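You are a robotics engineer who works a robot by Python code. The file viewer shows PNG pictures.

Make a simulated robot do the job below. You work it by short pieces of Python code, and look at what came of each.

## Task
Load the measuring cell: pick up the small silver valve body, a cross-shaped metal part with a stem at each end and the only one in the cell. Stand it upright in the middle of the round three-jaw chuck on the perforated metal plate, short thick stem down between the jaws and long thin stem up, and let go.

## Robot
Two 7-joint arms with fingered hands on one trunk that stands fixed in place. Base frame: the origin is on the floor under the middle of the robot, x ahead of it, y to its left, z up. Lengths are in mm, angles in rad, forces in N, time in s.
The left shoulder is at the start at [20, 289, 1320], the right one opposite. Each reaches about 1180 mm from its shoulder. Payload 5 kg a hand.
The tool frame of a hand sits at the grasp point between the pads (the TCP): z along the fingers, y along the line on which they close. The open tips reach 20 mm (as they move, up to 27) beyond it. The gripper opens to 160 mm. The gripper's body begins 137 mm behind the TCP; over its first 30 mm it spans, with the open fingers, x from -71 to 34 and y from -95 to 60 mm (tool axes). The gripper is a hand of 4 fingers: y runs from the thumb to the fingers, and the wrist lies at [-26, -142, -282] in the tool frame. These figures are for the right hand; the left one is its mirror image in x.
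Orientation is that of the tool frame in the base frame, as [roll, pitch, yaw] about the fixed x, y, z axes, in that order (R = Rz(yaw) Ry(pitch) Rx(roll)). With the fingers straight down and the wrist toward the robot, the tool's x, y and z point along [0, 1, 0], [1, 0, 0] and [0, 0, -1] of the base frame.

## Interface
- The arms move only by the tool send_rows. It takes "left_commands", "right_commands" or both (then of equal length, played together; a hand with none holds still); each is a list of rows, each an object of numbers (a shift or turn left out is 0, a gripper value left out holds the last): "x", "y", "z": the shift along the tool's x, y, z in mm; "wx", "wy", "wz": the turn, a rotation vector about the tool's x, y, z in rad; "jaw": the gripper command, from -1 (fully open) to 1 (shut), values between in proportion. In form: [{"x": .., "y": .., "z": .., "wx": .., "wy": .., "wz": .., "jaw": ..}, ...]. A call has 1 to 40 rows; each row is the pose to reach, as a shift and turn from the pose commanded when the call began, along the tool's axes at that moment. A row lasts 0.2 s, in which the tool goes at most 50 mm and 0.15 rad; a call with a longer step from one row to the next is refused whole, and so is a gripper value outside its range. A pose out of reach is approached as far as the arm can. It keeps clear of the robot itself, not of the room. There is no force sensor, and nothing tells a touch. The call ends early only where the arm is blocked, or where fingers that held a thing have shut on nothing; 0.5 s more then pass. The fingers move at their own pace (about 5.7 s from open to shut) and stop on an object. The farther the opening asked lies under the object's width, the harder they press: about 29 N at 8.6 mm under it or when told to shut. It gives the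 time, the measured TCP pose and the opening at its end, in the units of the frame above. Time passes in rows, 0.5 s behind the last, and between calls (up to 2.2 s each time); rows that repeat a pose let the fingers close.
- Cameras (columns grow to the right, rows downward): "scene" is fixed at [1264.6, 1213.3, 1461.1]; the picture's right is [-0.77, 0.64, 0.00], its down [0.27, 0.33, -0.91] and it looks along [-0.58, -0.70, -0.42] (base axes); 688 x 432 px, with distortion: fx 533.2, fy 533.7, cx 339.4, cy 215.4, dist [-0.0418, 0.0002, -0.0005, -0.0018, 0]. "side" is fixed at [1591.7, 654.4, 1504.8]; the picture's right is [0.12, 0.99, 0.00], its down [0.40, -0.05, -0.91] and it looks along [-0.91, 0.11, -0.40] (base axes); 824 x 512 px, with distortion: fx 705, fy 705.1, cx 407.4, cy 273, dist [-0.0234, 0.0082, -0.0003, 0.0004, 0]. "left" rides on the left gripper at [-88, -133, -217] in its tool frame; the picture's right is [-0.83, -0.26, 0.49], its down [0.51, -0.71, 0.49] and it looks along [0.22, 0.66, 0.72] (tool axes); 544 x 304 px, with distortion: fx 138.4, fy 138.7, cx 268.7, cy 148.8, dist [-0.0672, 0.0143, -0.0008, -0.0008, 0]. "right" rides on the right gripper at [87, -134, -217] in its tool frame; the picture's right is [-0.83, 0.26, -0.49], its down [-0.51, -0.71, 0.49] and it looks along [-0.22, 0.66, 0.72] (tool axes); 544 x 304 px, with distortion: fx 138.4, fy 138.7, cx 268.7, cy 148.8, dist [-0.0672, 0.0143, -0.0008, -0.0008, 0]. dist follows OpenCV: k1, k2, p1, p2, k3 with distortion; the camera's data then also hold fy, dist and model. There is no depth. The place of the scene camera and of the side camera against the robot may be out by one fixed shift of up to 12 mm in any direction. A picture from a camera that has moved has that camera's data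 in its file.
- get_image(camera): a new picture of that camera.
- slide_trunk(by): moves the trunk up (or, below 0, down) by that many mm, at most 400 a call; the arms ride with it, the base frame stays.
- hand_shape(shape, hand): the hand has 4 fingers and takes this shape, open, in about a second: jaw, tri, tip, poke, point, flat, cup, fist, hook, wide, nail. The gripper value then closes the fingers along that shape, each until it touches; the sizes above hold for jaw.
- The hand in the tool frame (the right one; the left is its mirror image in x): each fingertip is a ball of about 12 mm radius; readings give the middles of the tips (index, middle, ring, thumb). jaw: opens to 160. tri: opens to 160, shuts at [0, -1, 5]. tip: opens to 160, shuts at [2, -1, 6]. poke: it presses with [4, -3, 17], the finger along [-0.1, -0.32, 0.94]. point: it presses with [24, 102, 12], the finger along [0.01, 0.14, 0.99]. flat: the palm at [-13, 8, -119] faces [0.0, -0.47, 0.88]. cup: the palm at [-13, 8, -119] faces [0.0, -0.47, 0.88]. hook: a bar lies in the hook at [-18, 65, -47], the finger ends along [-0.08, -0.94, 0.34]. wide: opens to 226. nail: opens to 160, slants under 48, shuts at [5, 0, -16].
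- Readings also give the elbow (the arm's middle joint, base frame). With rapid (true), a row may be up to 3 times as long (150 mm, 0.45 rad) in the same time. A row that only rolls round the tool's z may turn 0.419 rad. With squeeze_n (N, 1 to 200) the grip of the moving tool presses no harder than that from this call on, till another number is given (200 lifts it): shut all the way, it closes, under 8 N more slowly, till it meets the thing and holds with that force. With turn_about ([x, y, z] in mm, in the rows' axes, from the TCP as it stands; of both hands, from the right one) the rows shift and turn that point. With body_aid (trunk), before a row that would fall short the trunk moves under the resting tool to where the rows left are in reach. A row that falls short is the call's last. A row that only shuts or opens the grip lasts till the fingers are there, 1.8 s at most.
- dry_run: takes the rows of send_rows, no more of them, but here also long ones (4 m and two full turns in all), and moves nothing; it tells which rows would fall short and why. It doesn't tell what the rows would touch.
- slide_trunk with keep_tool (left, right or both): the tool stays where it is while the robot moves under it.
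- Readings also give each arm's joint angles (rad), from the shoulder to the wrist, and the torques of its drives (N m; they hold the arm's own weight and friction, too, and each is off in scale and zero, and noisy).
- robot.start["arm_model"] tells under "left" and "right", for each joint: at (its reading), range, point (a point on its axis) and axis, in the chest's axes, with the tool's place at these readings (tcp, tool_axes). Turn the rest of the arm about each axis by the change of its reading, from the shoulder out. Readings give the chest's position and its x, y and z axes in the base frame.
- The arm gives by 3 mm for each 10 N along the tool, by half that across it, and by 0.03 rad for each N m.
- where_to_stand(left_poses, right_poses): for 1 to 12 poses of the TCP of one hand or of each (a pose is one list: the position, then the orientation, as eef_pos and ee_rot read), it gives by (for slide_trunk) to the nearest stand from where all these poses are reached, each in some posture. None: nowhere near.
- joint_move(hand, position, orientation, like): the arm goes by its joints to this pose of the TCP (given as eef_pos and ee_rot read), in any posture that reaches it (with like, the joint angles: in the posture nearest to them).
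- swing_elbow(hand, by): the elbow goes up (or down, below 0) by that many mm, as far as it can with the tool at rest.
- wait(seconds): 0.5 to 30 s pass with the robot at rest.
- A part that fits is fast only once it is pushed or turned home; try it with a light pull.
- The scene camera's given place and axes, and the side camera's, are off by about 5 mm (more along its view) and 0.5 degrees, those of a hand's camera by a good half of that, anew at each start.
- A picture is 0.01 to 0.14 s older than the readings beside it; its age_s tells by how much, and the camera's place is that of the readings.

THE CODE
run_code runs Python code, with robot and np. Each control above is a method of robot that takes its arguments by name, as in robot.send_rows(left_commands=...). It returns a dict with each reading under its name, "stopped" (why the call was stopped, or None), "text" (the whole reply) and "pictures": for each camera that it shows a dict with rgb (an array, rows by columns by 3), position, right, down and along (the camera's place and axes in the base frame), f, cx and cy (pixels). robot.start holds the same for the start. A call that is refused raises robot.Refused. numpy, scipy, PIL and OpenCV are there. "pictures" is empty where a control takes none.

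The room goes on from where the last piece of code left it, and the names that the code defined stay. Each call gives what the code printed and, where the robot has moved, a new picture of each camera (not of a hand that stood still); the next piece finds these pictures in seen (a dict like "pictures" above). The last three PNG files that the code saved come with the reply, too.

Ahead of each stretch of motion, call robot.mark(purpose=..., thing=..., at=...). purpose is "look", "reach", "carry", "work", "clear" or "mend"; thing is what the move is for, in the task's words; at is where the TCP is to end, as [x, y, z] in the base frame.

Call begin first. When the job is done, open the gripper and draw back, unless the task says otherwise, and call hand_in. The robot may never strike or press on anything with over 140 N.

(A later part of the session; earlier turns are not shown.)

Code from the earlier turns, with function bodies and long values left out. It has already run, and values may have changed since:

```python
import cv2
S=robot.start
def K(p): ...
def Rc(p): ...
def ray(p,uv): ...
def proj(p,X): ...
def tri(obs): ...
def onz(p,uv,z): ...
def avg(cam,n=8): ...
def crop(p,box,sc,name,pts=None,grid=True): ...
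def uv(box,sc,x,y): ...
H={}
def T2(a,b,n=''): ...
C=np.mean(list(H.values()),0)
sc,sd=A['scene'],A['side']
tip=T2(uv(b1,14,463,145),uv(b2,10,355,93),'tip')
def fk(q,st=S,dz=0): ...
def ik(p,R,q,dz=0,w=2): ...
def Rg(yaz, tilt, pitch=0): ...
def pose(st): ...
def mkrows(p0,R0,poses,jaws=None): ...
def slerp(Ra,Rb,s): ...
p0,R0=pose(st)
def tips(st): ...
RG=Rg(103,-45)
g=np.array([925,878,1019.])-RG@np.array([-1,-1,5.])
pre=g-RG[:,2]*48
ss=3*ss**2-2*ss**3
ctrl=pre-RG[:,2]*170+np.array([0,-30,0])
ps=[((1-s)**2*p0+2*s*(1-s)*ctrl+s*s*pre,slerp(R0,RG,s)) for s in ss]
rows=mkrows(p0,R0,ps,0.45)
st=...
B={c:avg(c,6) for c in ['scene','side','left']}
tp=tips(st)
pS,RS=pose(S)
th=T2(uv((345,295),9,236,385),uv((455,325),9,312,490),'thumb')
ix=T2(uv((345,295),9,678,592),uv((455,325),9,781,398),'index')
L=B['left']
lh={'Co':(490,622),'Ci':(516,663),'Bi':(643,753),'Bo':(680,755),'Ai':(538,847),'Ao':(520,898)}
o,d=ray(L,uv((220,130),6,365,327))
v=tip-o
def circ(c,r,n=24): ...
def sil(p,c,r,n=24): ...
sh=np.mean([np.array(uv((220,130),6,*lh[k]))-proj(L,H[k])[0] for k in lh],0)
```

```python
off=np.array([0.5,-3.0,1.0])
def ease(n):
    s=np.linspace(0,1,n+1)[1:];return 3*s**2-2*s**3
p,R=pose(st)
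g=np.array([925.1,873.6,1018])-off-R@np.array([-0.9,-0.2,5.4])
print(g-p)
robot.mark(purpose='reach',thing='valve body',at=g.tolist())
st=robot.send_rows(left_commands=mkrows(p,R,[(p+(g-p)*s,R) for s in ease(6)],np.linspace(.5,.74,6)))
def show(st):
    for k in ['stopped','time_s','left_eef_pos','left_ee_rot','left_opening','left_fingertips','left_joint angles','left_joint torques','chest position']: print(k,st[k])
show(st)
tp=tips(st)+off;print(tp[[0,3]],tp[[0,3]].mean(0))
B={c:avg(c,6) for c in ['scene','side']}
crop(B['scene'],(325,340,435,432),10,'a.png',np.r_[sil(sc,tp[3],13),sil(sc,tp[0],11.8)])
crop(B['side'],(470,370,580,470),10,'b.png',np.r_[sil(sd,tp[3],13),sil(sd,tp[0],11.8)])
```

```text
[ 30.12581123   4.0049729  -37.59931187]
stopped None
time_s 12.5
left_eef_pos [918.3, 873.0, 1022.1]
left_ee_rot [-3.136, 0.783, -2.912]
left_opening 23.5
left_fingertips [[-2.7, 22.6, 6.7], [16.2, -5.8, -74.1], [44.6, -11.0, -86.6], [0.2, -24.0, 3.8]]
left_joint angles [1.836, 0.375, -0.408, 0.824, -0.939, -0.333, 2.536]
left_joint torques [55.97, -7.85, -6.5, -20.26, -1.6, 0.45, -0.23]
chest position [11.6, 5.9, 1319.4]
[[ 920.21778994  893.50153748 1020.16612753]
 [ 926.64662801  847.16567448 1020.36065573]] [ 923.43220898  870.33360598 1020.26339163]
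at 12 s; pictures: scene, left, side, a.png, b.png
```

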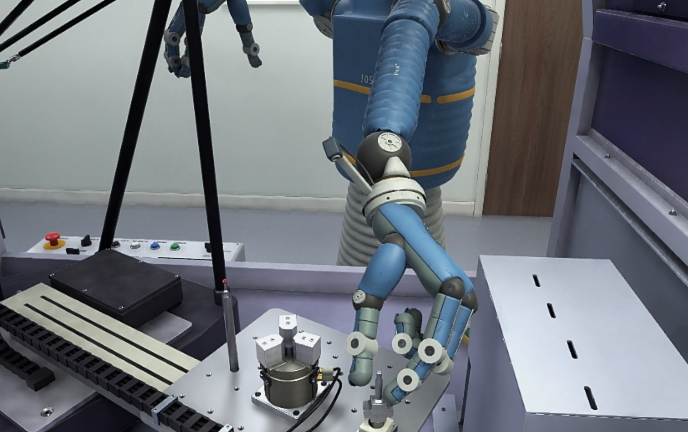

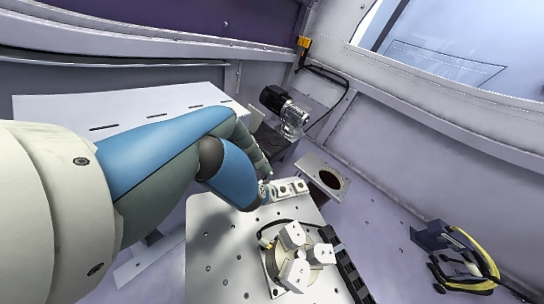

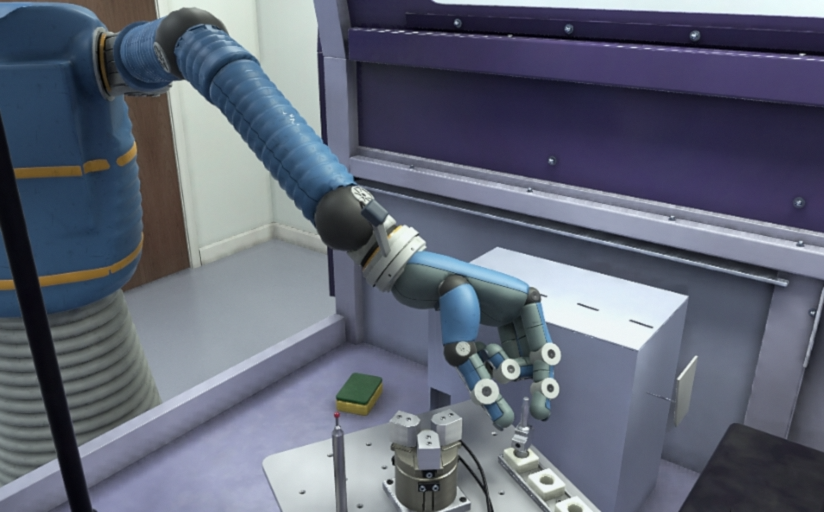

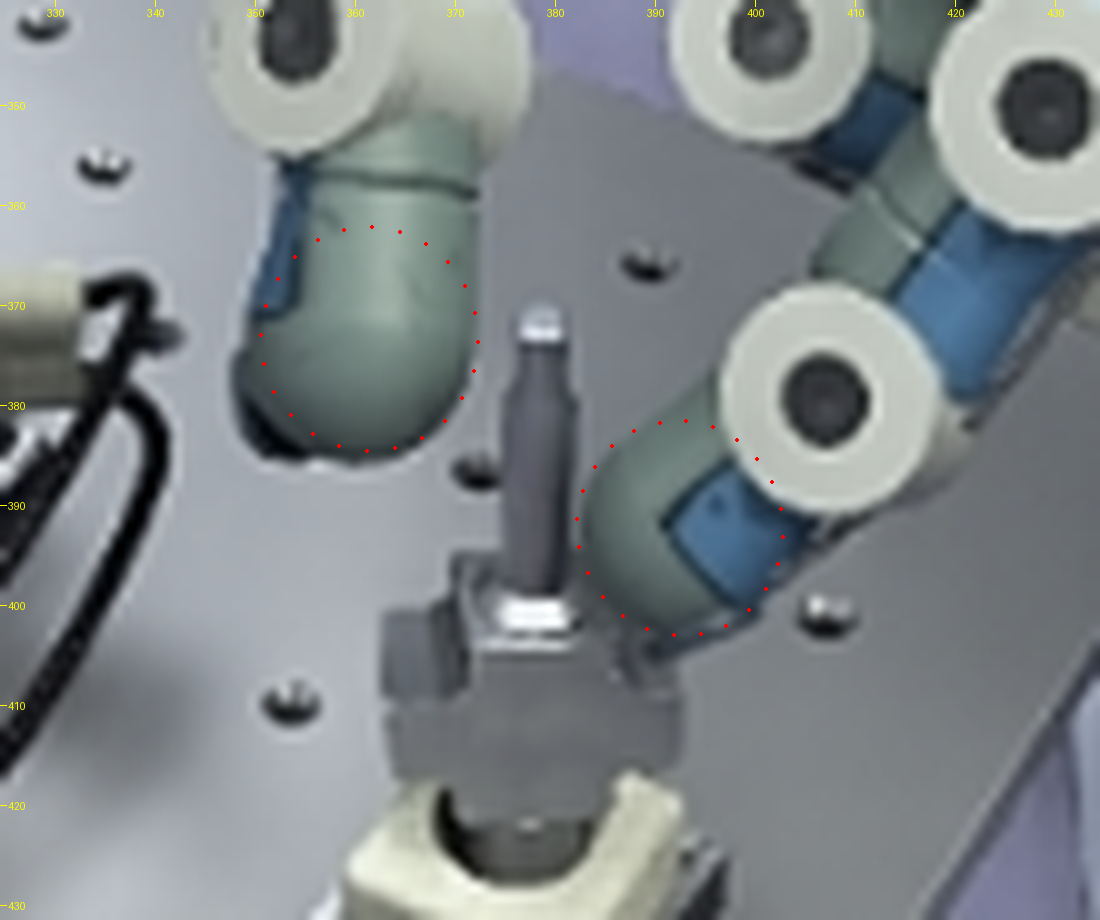

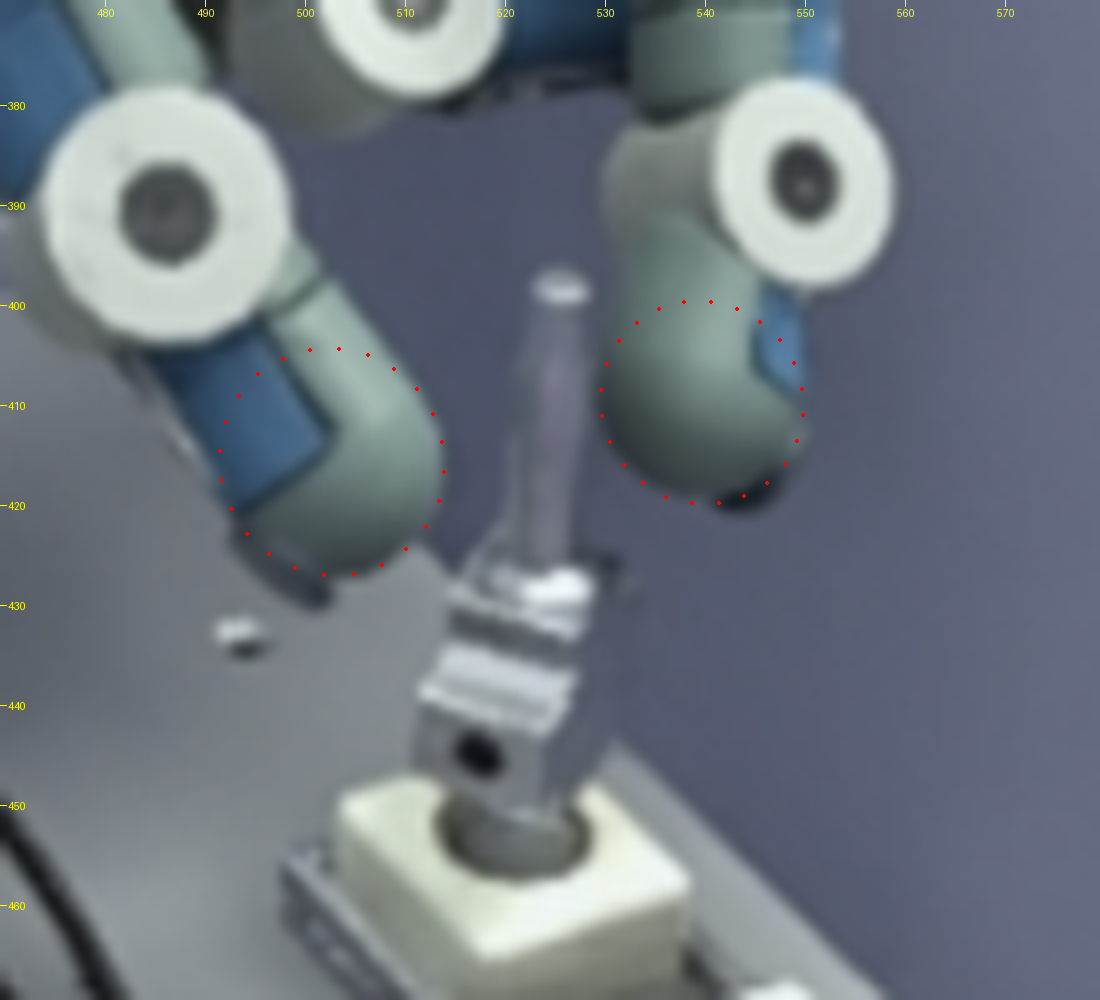

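```python
crop(B['scene'],(345,362,415,432),14,'a.png')
crop(B['side'],(490,390,580,490),10,'b.png')
t2=T2(uv((325,340),10,541,323),uv((470,370),10,560,288),'tip')
T2(uv((325,340),10,535,585),uv((470,370),10,541,557),'stem base')
th=T2(uv((325,340),10,364,349),uv((470,370),10,332,464),'thumb')
ix=T2(uv((325,340),10,684,530),uv((470,370),10,702,401),'index')
```

```text
tip [ 924.4  873.9 1040.2] [0.5 0.5]
stem base [ 924.1  874.7 1001.4] [1. 1.]
thumb [ 927.4  847.2 1019.9] [0.5 0.5]
index [ 919.8  893.8 1019.9] [0.1 0.1]
at 12 s; pictures: a.png, b.png
```

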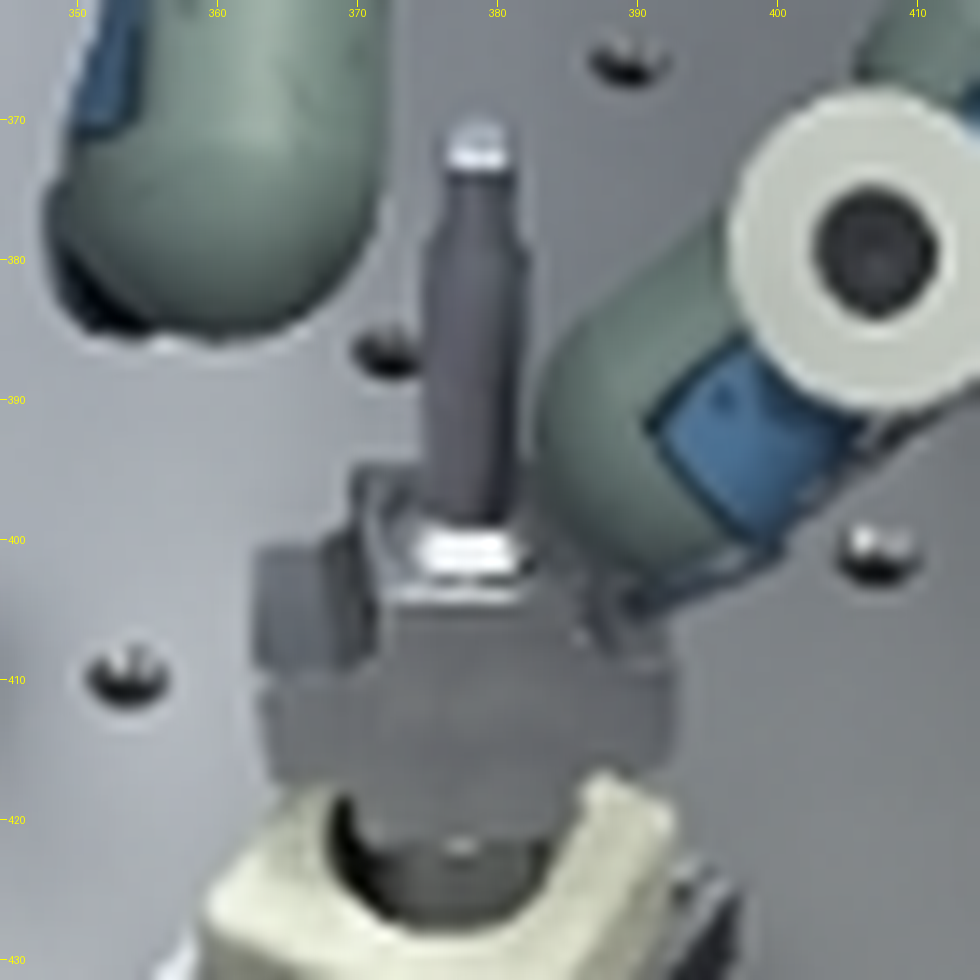

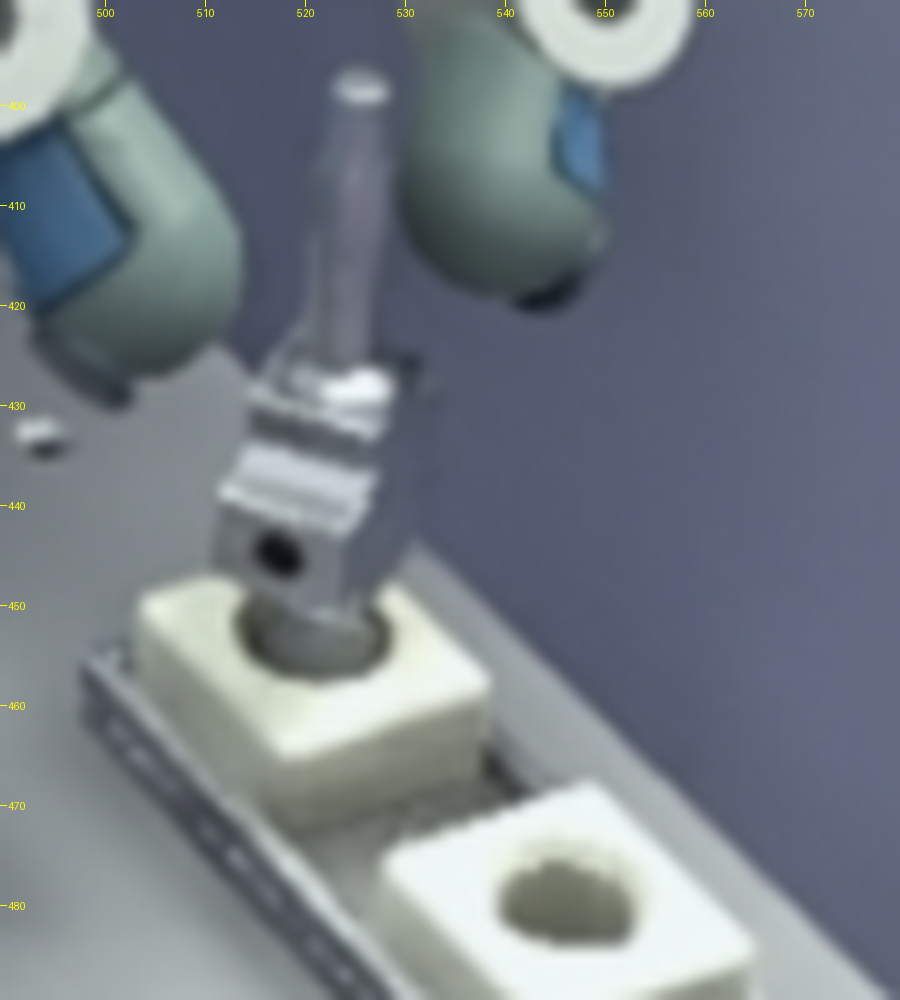

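```python
p,R=pose(st)
d=np.array([0.9,3.2,-1.0])
robot.mark(purpose='reach',thing='valve body',at=(p+d).tolist())
st=robot.send_rows(left_commands=mkrows(p,R,[(p+d*s,R) for s in (.4,.8,1)],[.77,.8,.8]),squeeze_n=12)
show(st)
tp=tips(st)+off;mid=tp[[0,3]].mean(0)+R[:,1]*.6;print(tp[[0,3]],mid)
if np.linalg.norm(mid[:2]-[924.3,874.3])<1.3:
    st=robot.send_rows(left_commands=[{'jaw':1}]*2,squeeze_n=12);show(st)
    tp=tips(st)+off;print(tp[[0,3]])
B={c:avg(c,6) for c in ['scene','side']}
crop(B['scene'],(325,340,435,432),10,'a.png',np.r_[sil(sc,tp[3],13),sil(sc,tp[0],11.8)])
crop(B['side'],(470,370,580,470),10,'b.png',np.r_[sil(sd,tp[3],13),sil(sd,tp[0],11.8)])
```

```text
stopped None
time_s 13.7
left_eef_pos [918.4, 876.1, 1020.1]
left_ee_rot [-3.136, 0.783, -2.912]
left_opening 15.5
left_fingertips [[-2.8, 20.0, 5.7], [16.2, -5.8, -74.1], [44.6, -11.0, -86.6], [-0.3, -19.8, 5.5]]
left_joint angles [1.829, 0.382, -0.4, 0.81, -0.935, -0.339, 2.525]
left_joint torques [55.18, -6.78, -5.71, -20.6, -1.56, 0.29, -0.31]
chest position [11.5, 6.0, 1319.4]
[[ 920.2803625   893.92851058 1018.95576439]
 [ 927.32191119  854.70347635 1017.49176918]] [ 923.66689539  874.90077853 1018.22138835]
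stopped None
time_s 15.3
left_eef_pos [918.5, 876.0, 1019.8]
left_ee_rot [-3.136, 0.783, -2.912]
left_opening 6.3
left_fingertips [[-3.7, 13.8, 6.3], [14.0, -5.8, -87.0], [45.1, -8.9, -99.4], [-0.2, -14.0, 4.0]]
left_joint angles [1.829, 0.382, -0.4, 0.81, -0.935, -0.339, 2.524]
left_joint torques [55.73, -6.29, -6.12, -21.14, -1.58, 0.25, -0.29]
chest position [11.6, 6.1, 1319.4]
[[ 922.80160143  888.02396359 1018.88993597]
 [ 925.02298291  860.00763389 1018.16142089]]
at 15 s; pictures: scene, left, side, a.png, b.png
```

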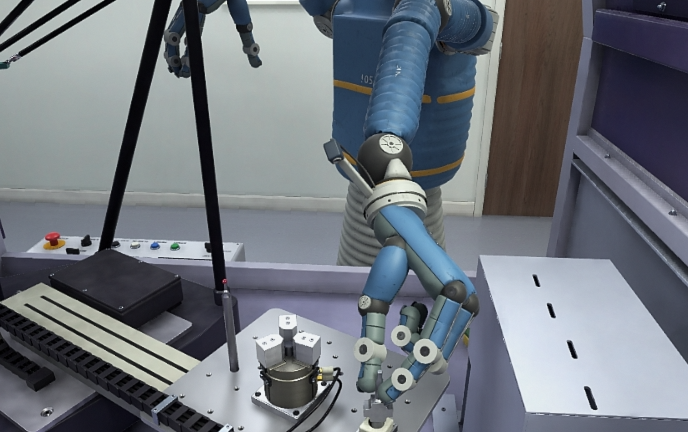

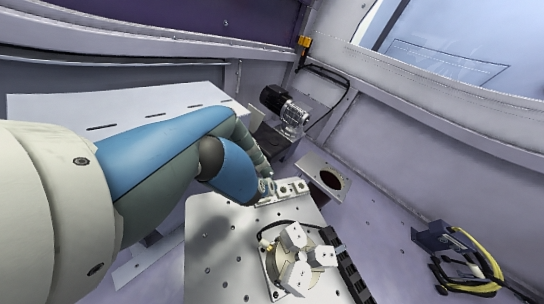

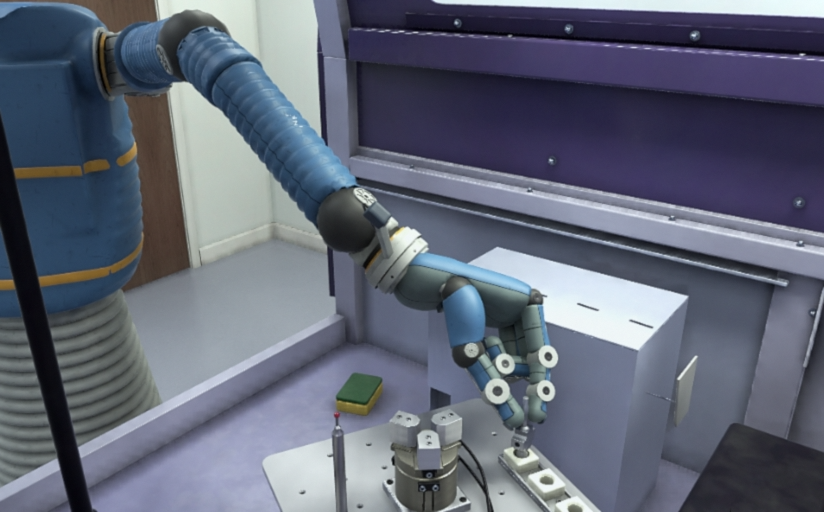

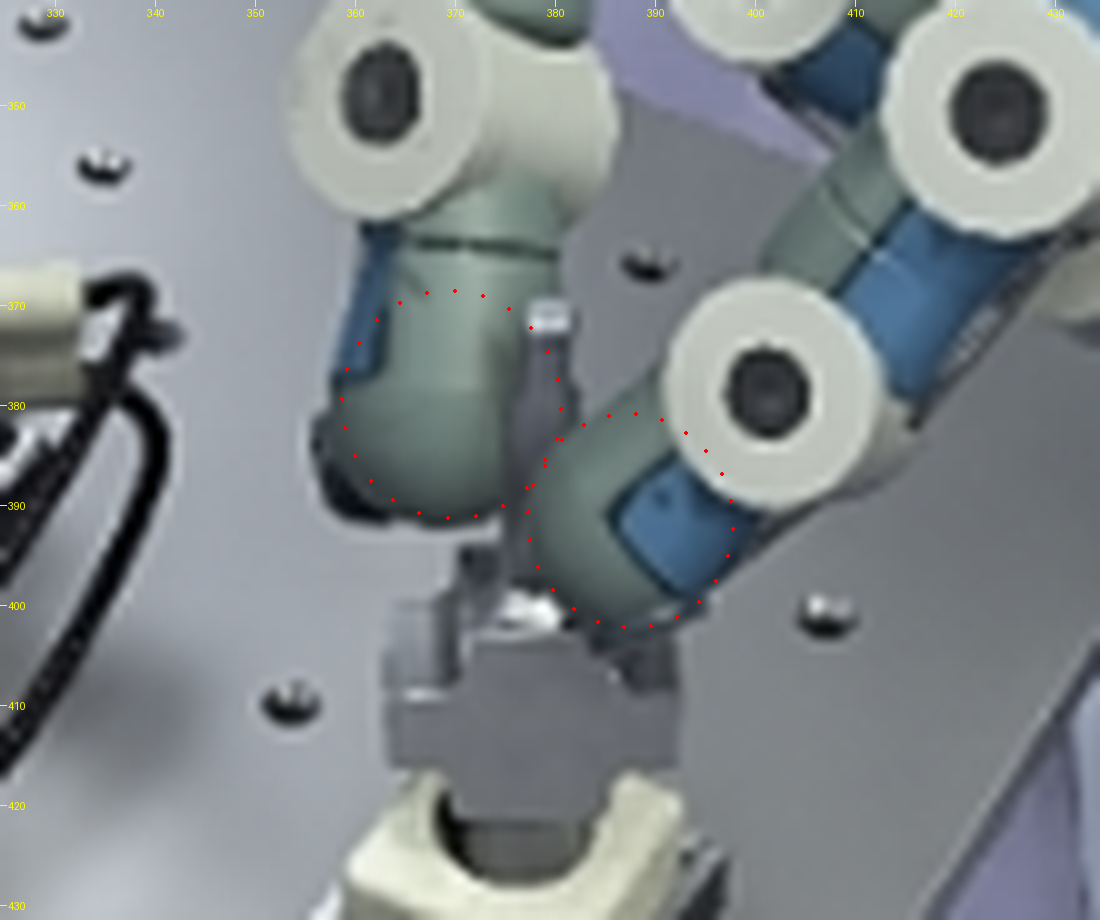

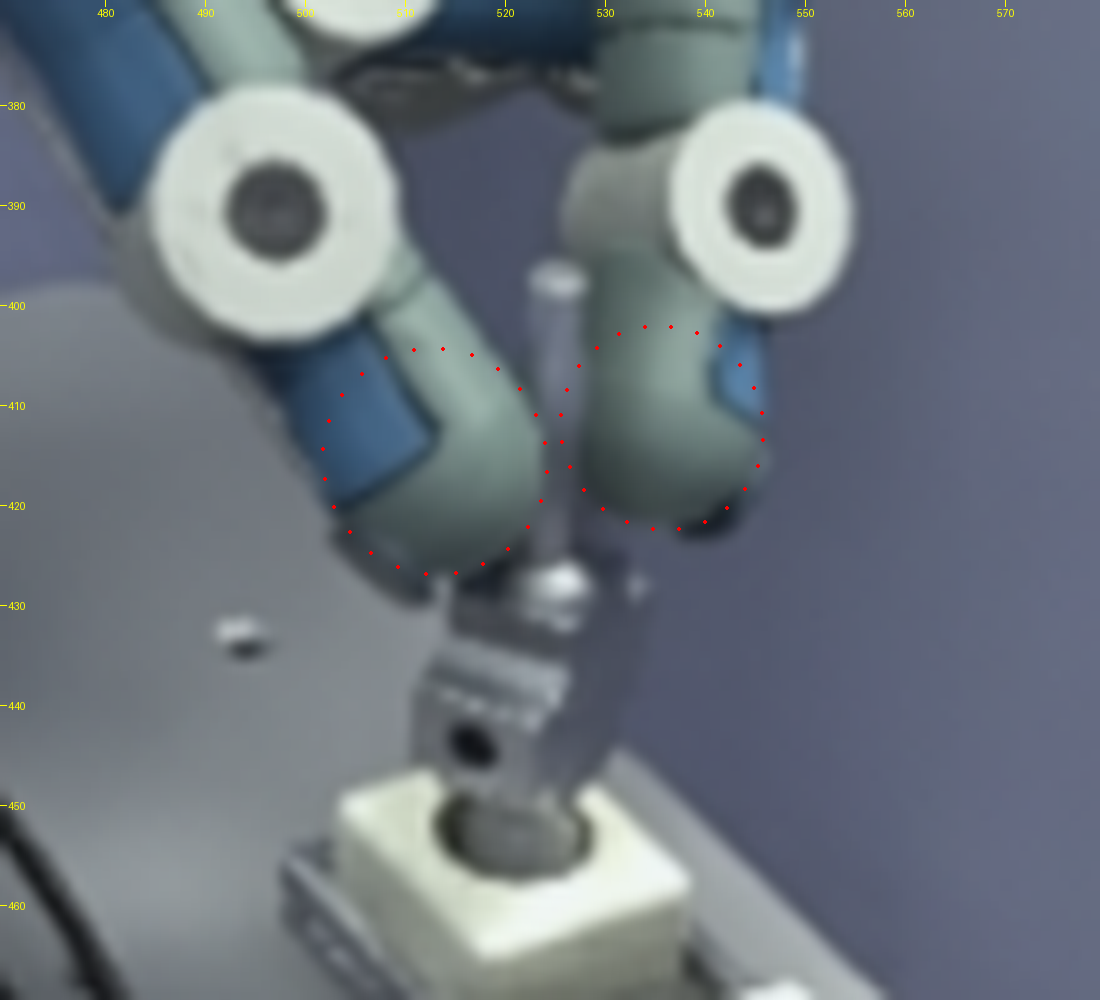

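```python
p,R=pose(st);pg=p.copy()
robot.mark(purpose='carry',thing='valve body',at=(p+[42,-123,78]).tolist())
st=robot.send_rows(left_commands=mkrows(p,R,[(p+np.array([0,0,60])*s,R) for s in ease(9)]));show(st)
tp=tips(st)+off;print(tp[[0,3]])
B={c:avg(c,6) for c in ['scene','side']}
crop(B['scene'],(335,315,435,425),10,'a.png')
crop(B['side'],(480,345,580,455),10,'b.png')
```

```text
stopped None
time_s 17.6
left_eef_pos [918.6, 875.0, 1079.7]
left_ee_rot [-3.136, 0.781, -2.912]
left_opening 5.8
left_fingertips [[-3.7, 13.8, 6.3], [15.1, -4.7, -92.5], [46.1, -7.0, -103.6], [-0.2, -14.0, 4.0]]
left_joint angles [1.939, 0.384, -0.391, 0.859, -0.915, -0.374, 2.435]
left_joint torques [55.47, -10.36, -5.08, -21.75, -1.72, 0.73, -0.26]
chest position [11.6, 6.1, 1319.4]
[[ 922.89786768  887.02309096 1078.77569778]
 [ 925.11783856  859.00643158 1078.05560993]]
at 18 s; pictures: scene, left, side, a.png, b.png
```

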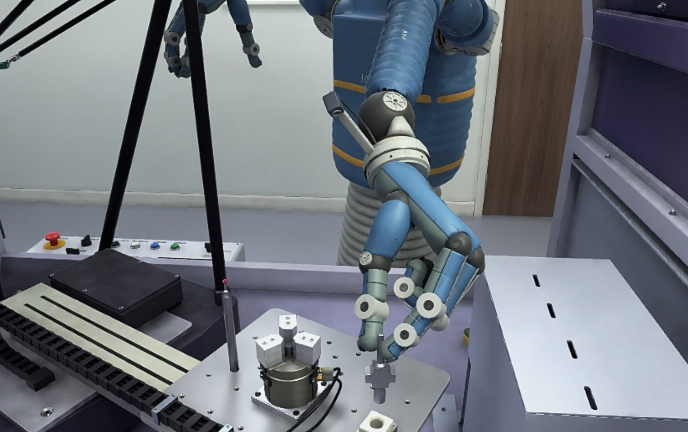

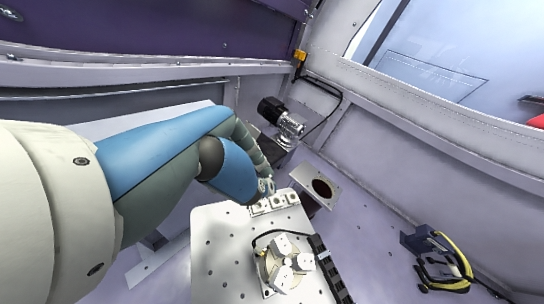

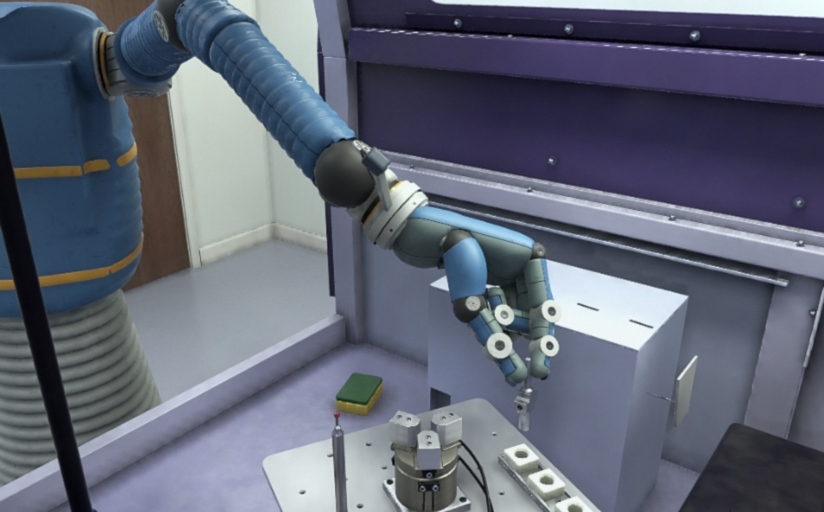

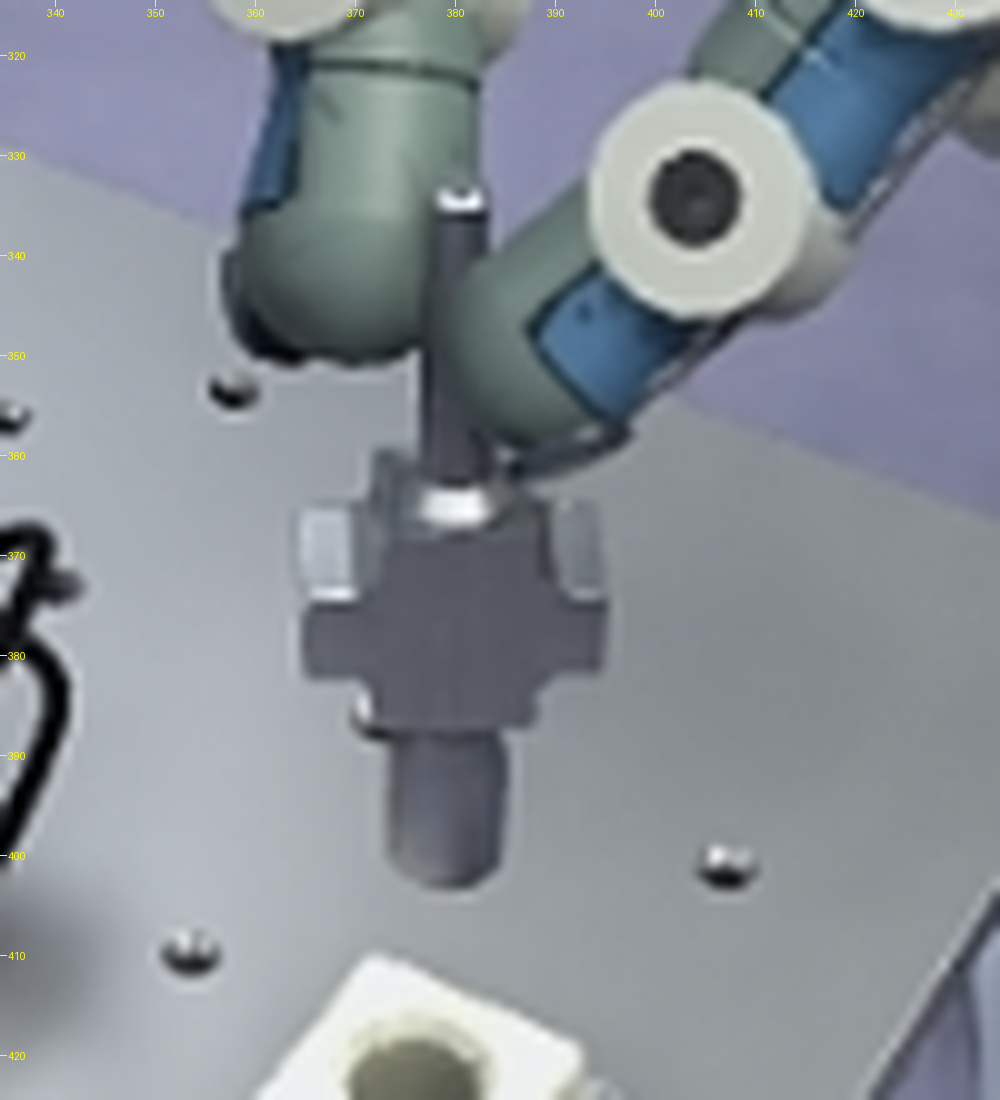

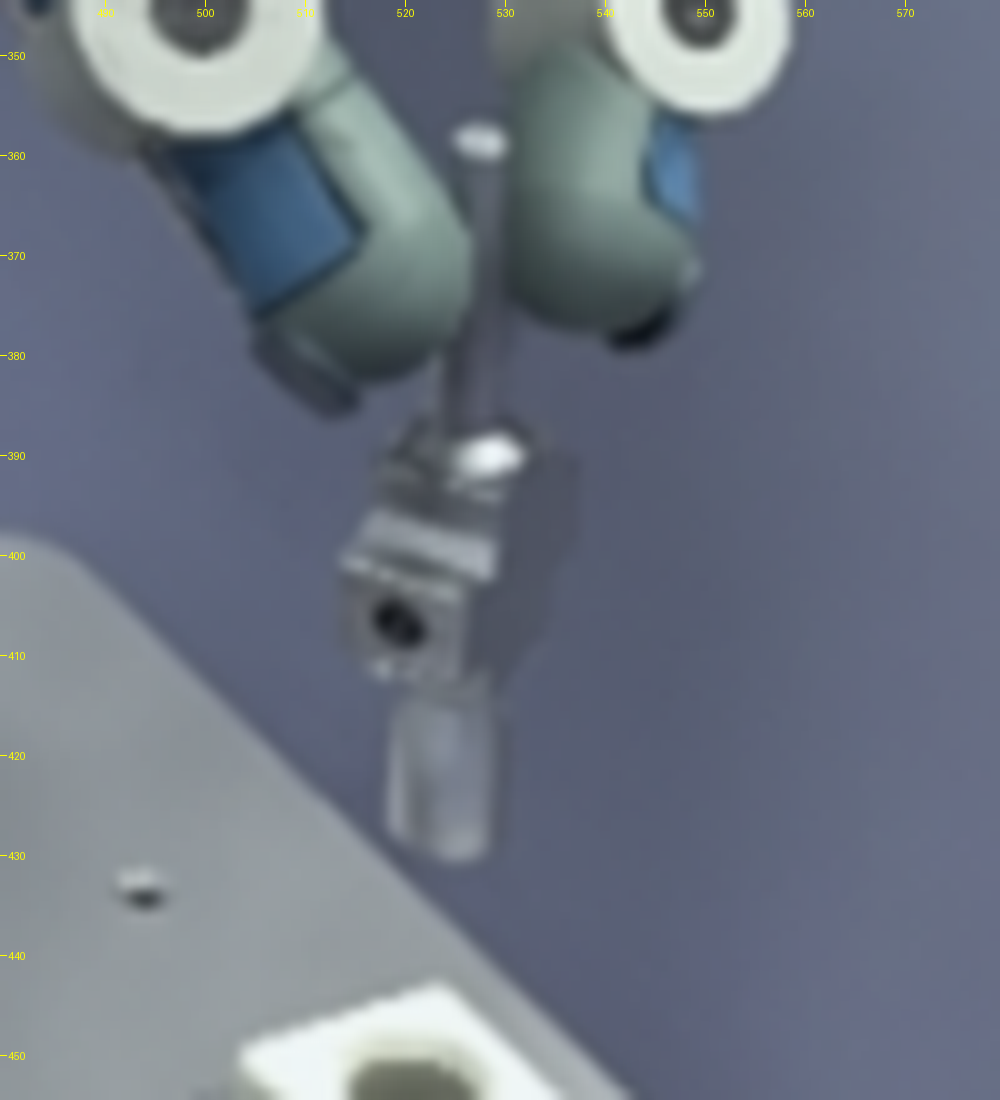

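```python
t3=T2(uv((335,315),10,461,195),uv((480,345),10,480,141),'tip')
b3=T2(uv((335,315),10,446,853),uv((480,345),10,439,829),'bottom')
th=T2(uv((335,315),10,352,250),uv((480,345),10,361,269),'thumb')
B2={c:avg(c,6) for c in ['scene','side']}
crop(B2['scene'],(335,315,435,425),10,'a.png',np.r_[sil(sc,tp[3],13),sil(sc,tp[0],11.8),proj(sc,circ(b3,6.3,12)),proj(sc,t3)])
crop(B2['side'],(480,345,580,455),10,'b.png',np.r_[sil(sd,tp[3],13),sil(sd,tp[0],11.8),proj(sd,circ(b3,6.3,12)),proj(sd,t3)])
```

```text
tip [ 922.9  872.9 1092.7] [0.5 0.5]
bottom [922.6 875.  997.4] [0.7 0.7]
thumb [ 926.1  859.2 1078.6] [0.6 0.6]
at 18 s; pictures: a.png, b.png
```

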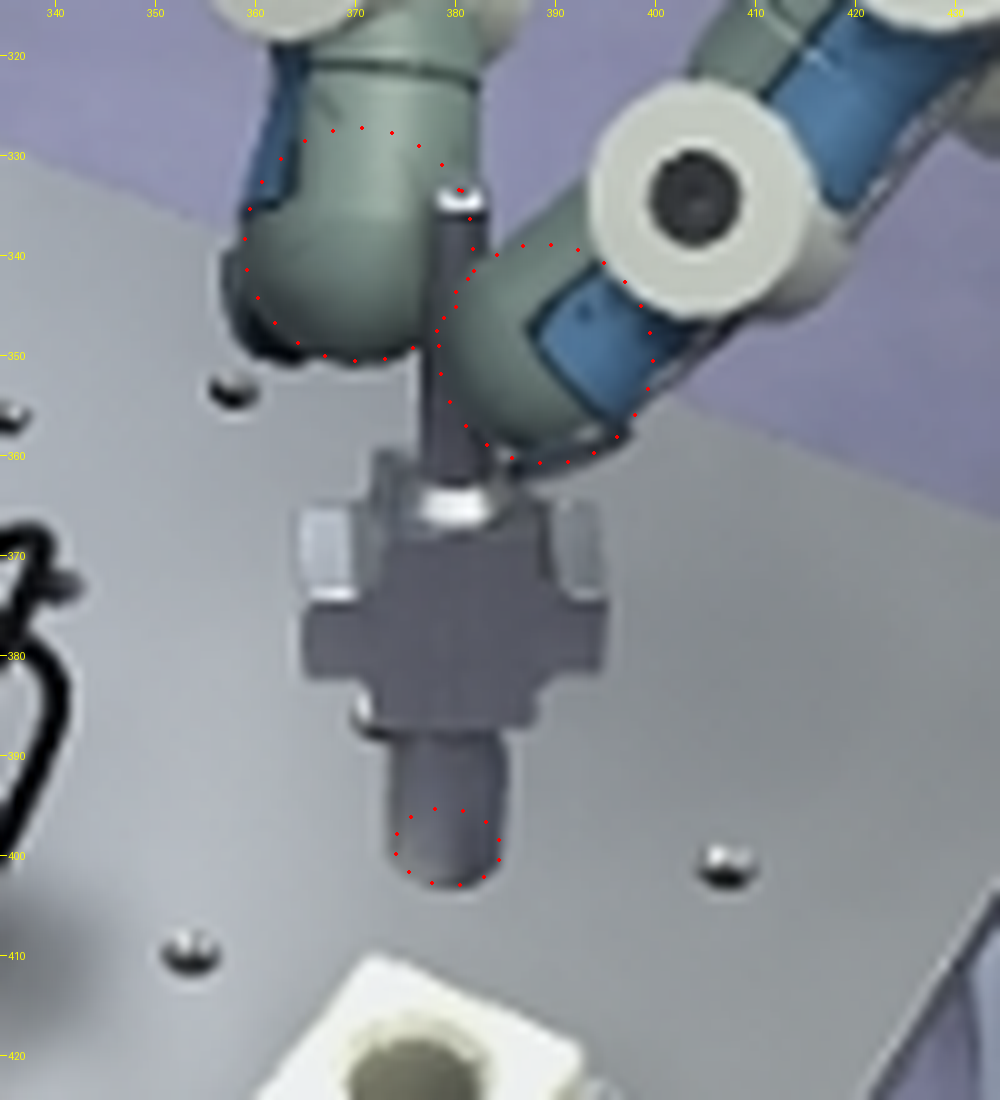

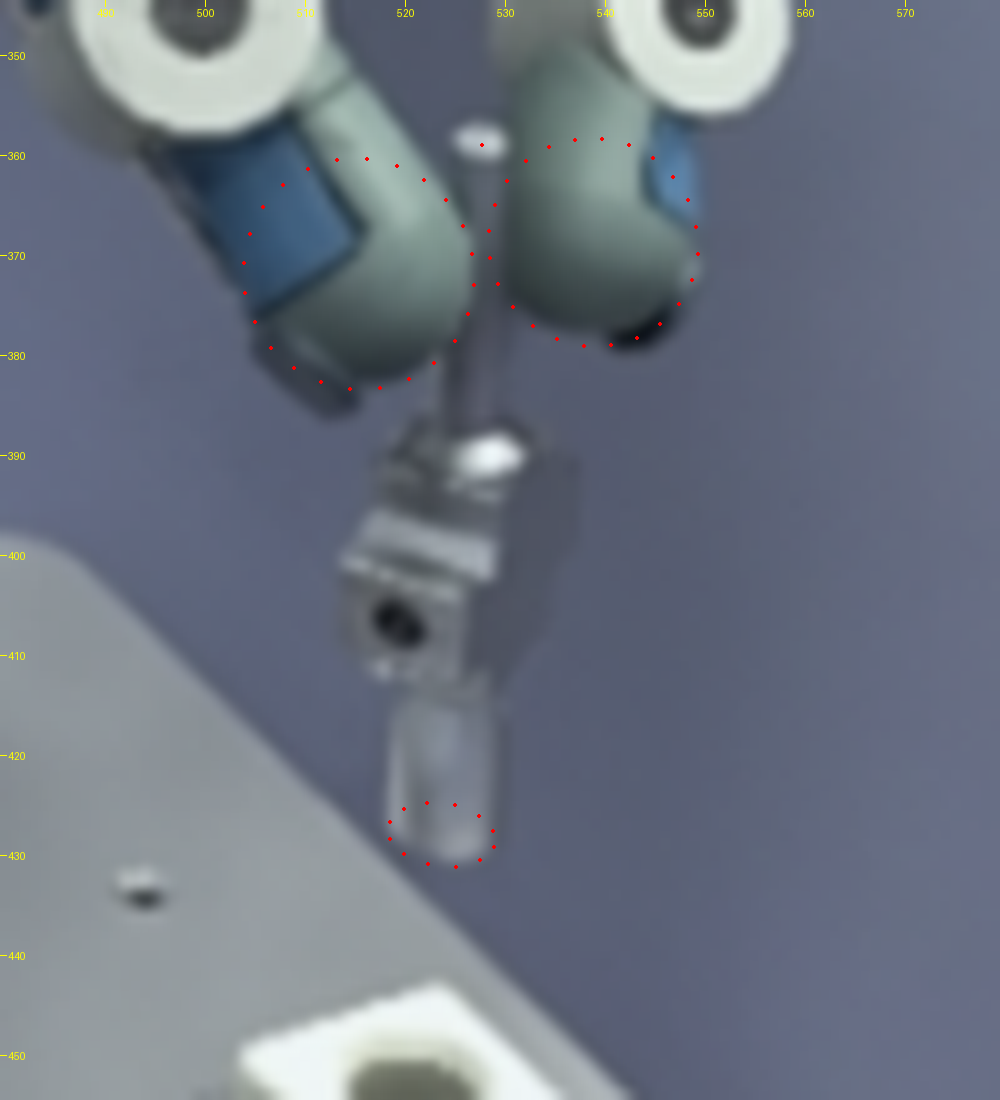

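```python
st=robot.wait(seconds=0.5);show(st)
B3={c:avg(c,6) for c in ['scene','side']}
def shift(pa,pb,box,init=(0,0)):
    a=pa['rgbf'].mean(2).astype(np.float32)[box[1]:box[3],box[0]:box[2]];b=pb['rgbf'].mean(2).astype(np.float32)
    W=np.array([[1,0,box[0]+init[0]],[0,1,box[1]+init[1]]],np.float32)
    c,W=cv2.findTransformECC(a,b,W,cv2.MOTION_TRANSLATION,(3,200,1e-6),None,1)
    return (W[:,2]-box[:2]).round(2),round(c,3)
print('part',shift(B2['scene'],B3['scene'],(362,363,398,406)),shift(B2['side'],B3['side'],(512,387,538,420)))
print('thumb',shift(B2['scene'],B3['scene'],(353,300,380,348)),shift(B2['side'],B3['side'],(485,335,520,385)))
print('index',shift(B2['scene'],B3['scene'],(385,322,420,355)),shift(B2['side'],B3['side'],(533,335,562,382)))
```

```text
stopped None
time_s 18.1
left_eef_pos [918.8, 874.9, 1079.9]
left_ee_rot [-3.136, 0.783, -2.912]
left_opening 5.8
left_fingertips [[-3.7, 13.8, 6.3], [15.1, -4.7, -92.5], [46.1, -7.0, -103.6], [-0.2, -14.0, 4.0]]
left_joint angles [1.939, 0.384, -0.393, 0.859, -0.915, -0.372, 2.436]
left_joint torques [55.57, -10.88, -5.24, -21.45, -1.79, 0.9, -0.21]
chest position [11.6, 6.1, 1319.4]
part (array([-0.35, -0.21]), 0.984) (array([-0.26, -0.15]), 0.967)
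thumb (array([-0.34, -0.23]), 0.992) (array([-0.16, -0.14]), 0.998)
index (array([-0.35, -0.26]), 0.989) (array([-0.16, -0.15]), 0.998)
at 18 s; pictures: scene, side
```

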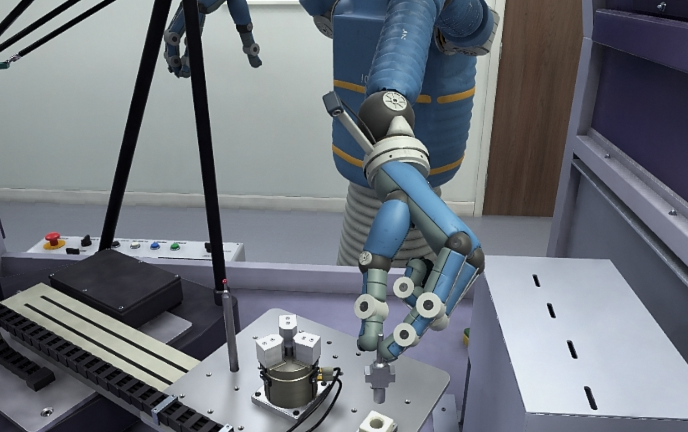

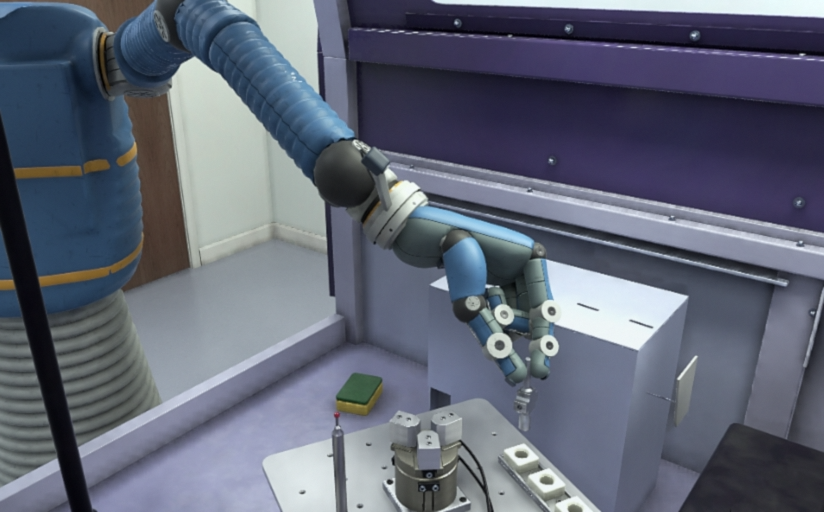

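```python
p,R=pose(st)
bnow=np.array([923.0,874.8,997.7]);D=np.array([C[0],C[1],1055])-bnow
P1=np.array([0,0,70.]);P2=D*[.85,.85,1]+[0,0,35]
ds=[3*s*(1-s)**2*P1+3*s*s*(1-s)*P2+s**3*D for s in ease(16)]
print([(round(np.linalg.norm((bnow+d-C)[:2])),round((bnow+d)[2])) for d in ds])
robot.mark(purpose='carry',thing='valve body',at=(p+D-[0,0,29]).tolist())
st=robot.send_rows(left_commands=mkrows(p,R,[(p+d,R) for d in ds]));show(st);print(p+D)
tp=tips(st)+off;print(tp[[0,3]])
B={c:avg(c,6) for c in ['scene','side','left']}
axp=[[C[0],C[1],z] for z in (1044,1055,1150.3)]
crop(B['scene'],(235,250,335,355),10,'a.png',proj(sc,axp))
crop(B['side'],(380,330,480,440),10,'b.png',proj(sd,axp))
crop(B['left'],(225,160,305,240),10,'c.png')
```

```text
[(131, 1000), (130, 1006), (128, 1016), (124, 1027), (115, 1039), (104, 1050), (89, 1059), (73, 1066), (56, 1070), (40, 1071), (26, 1070), (15, 1067), (8, 1063), (3, 1059), (1, 1056), (0, 1055)]
stopped None
time_s 21.8
left_eef_pos [961.8, 750.2, 1138.1]
left_ee_rot [-3.136, 0.783, -2.912]
left_opening 4.7
left_fingertips [[-2.4, 14.1, 6.4], [15.1, -4.7, -92.5], [46.1, -7.0, -103.6], [-0.2, -14.0, 4.0]]
left_joint angles [2.03, 0.202, -0.379, 0.946, -0.883, -0.501, 2.491]
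left_joint torques [57.52, -8.96, -6.14, -21.76, -2.27, 0.6, -0.26]
chest position [10.9, 4.7, 1319.2]
[ 961.96276292  751.3352467  1137.2       ]
[[ 965.20603545  762.32216277 1136.20083612]
 [ 968.32298291  734.20763389 1136.46142089]]
at 22 s; pictures: scene, left, side, a.png, b.png, c.png
```

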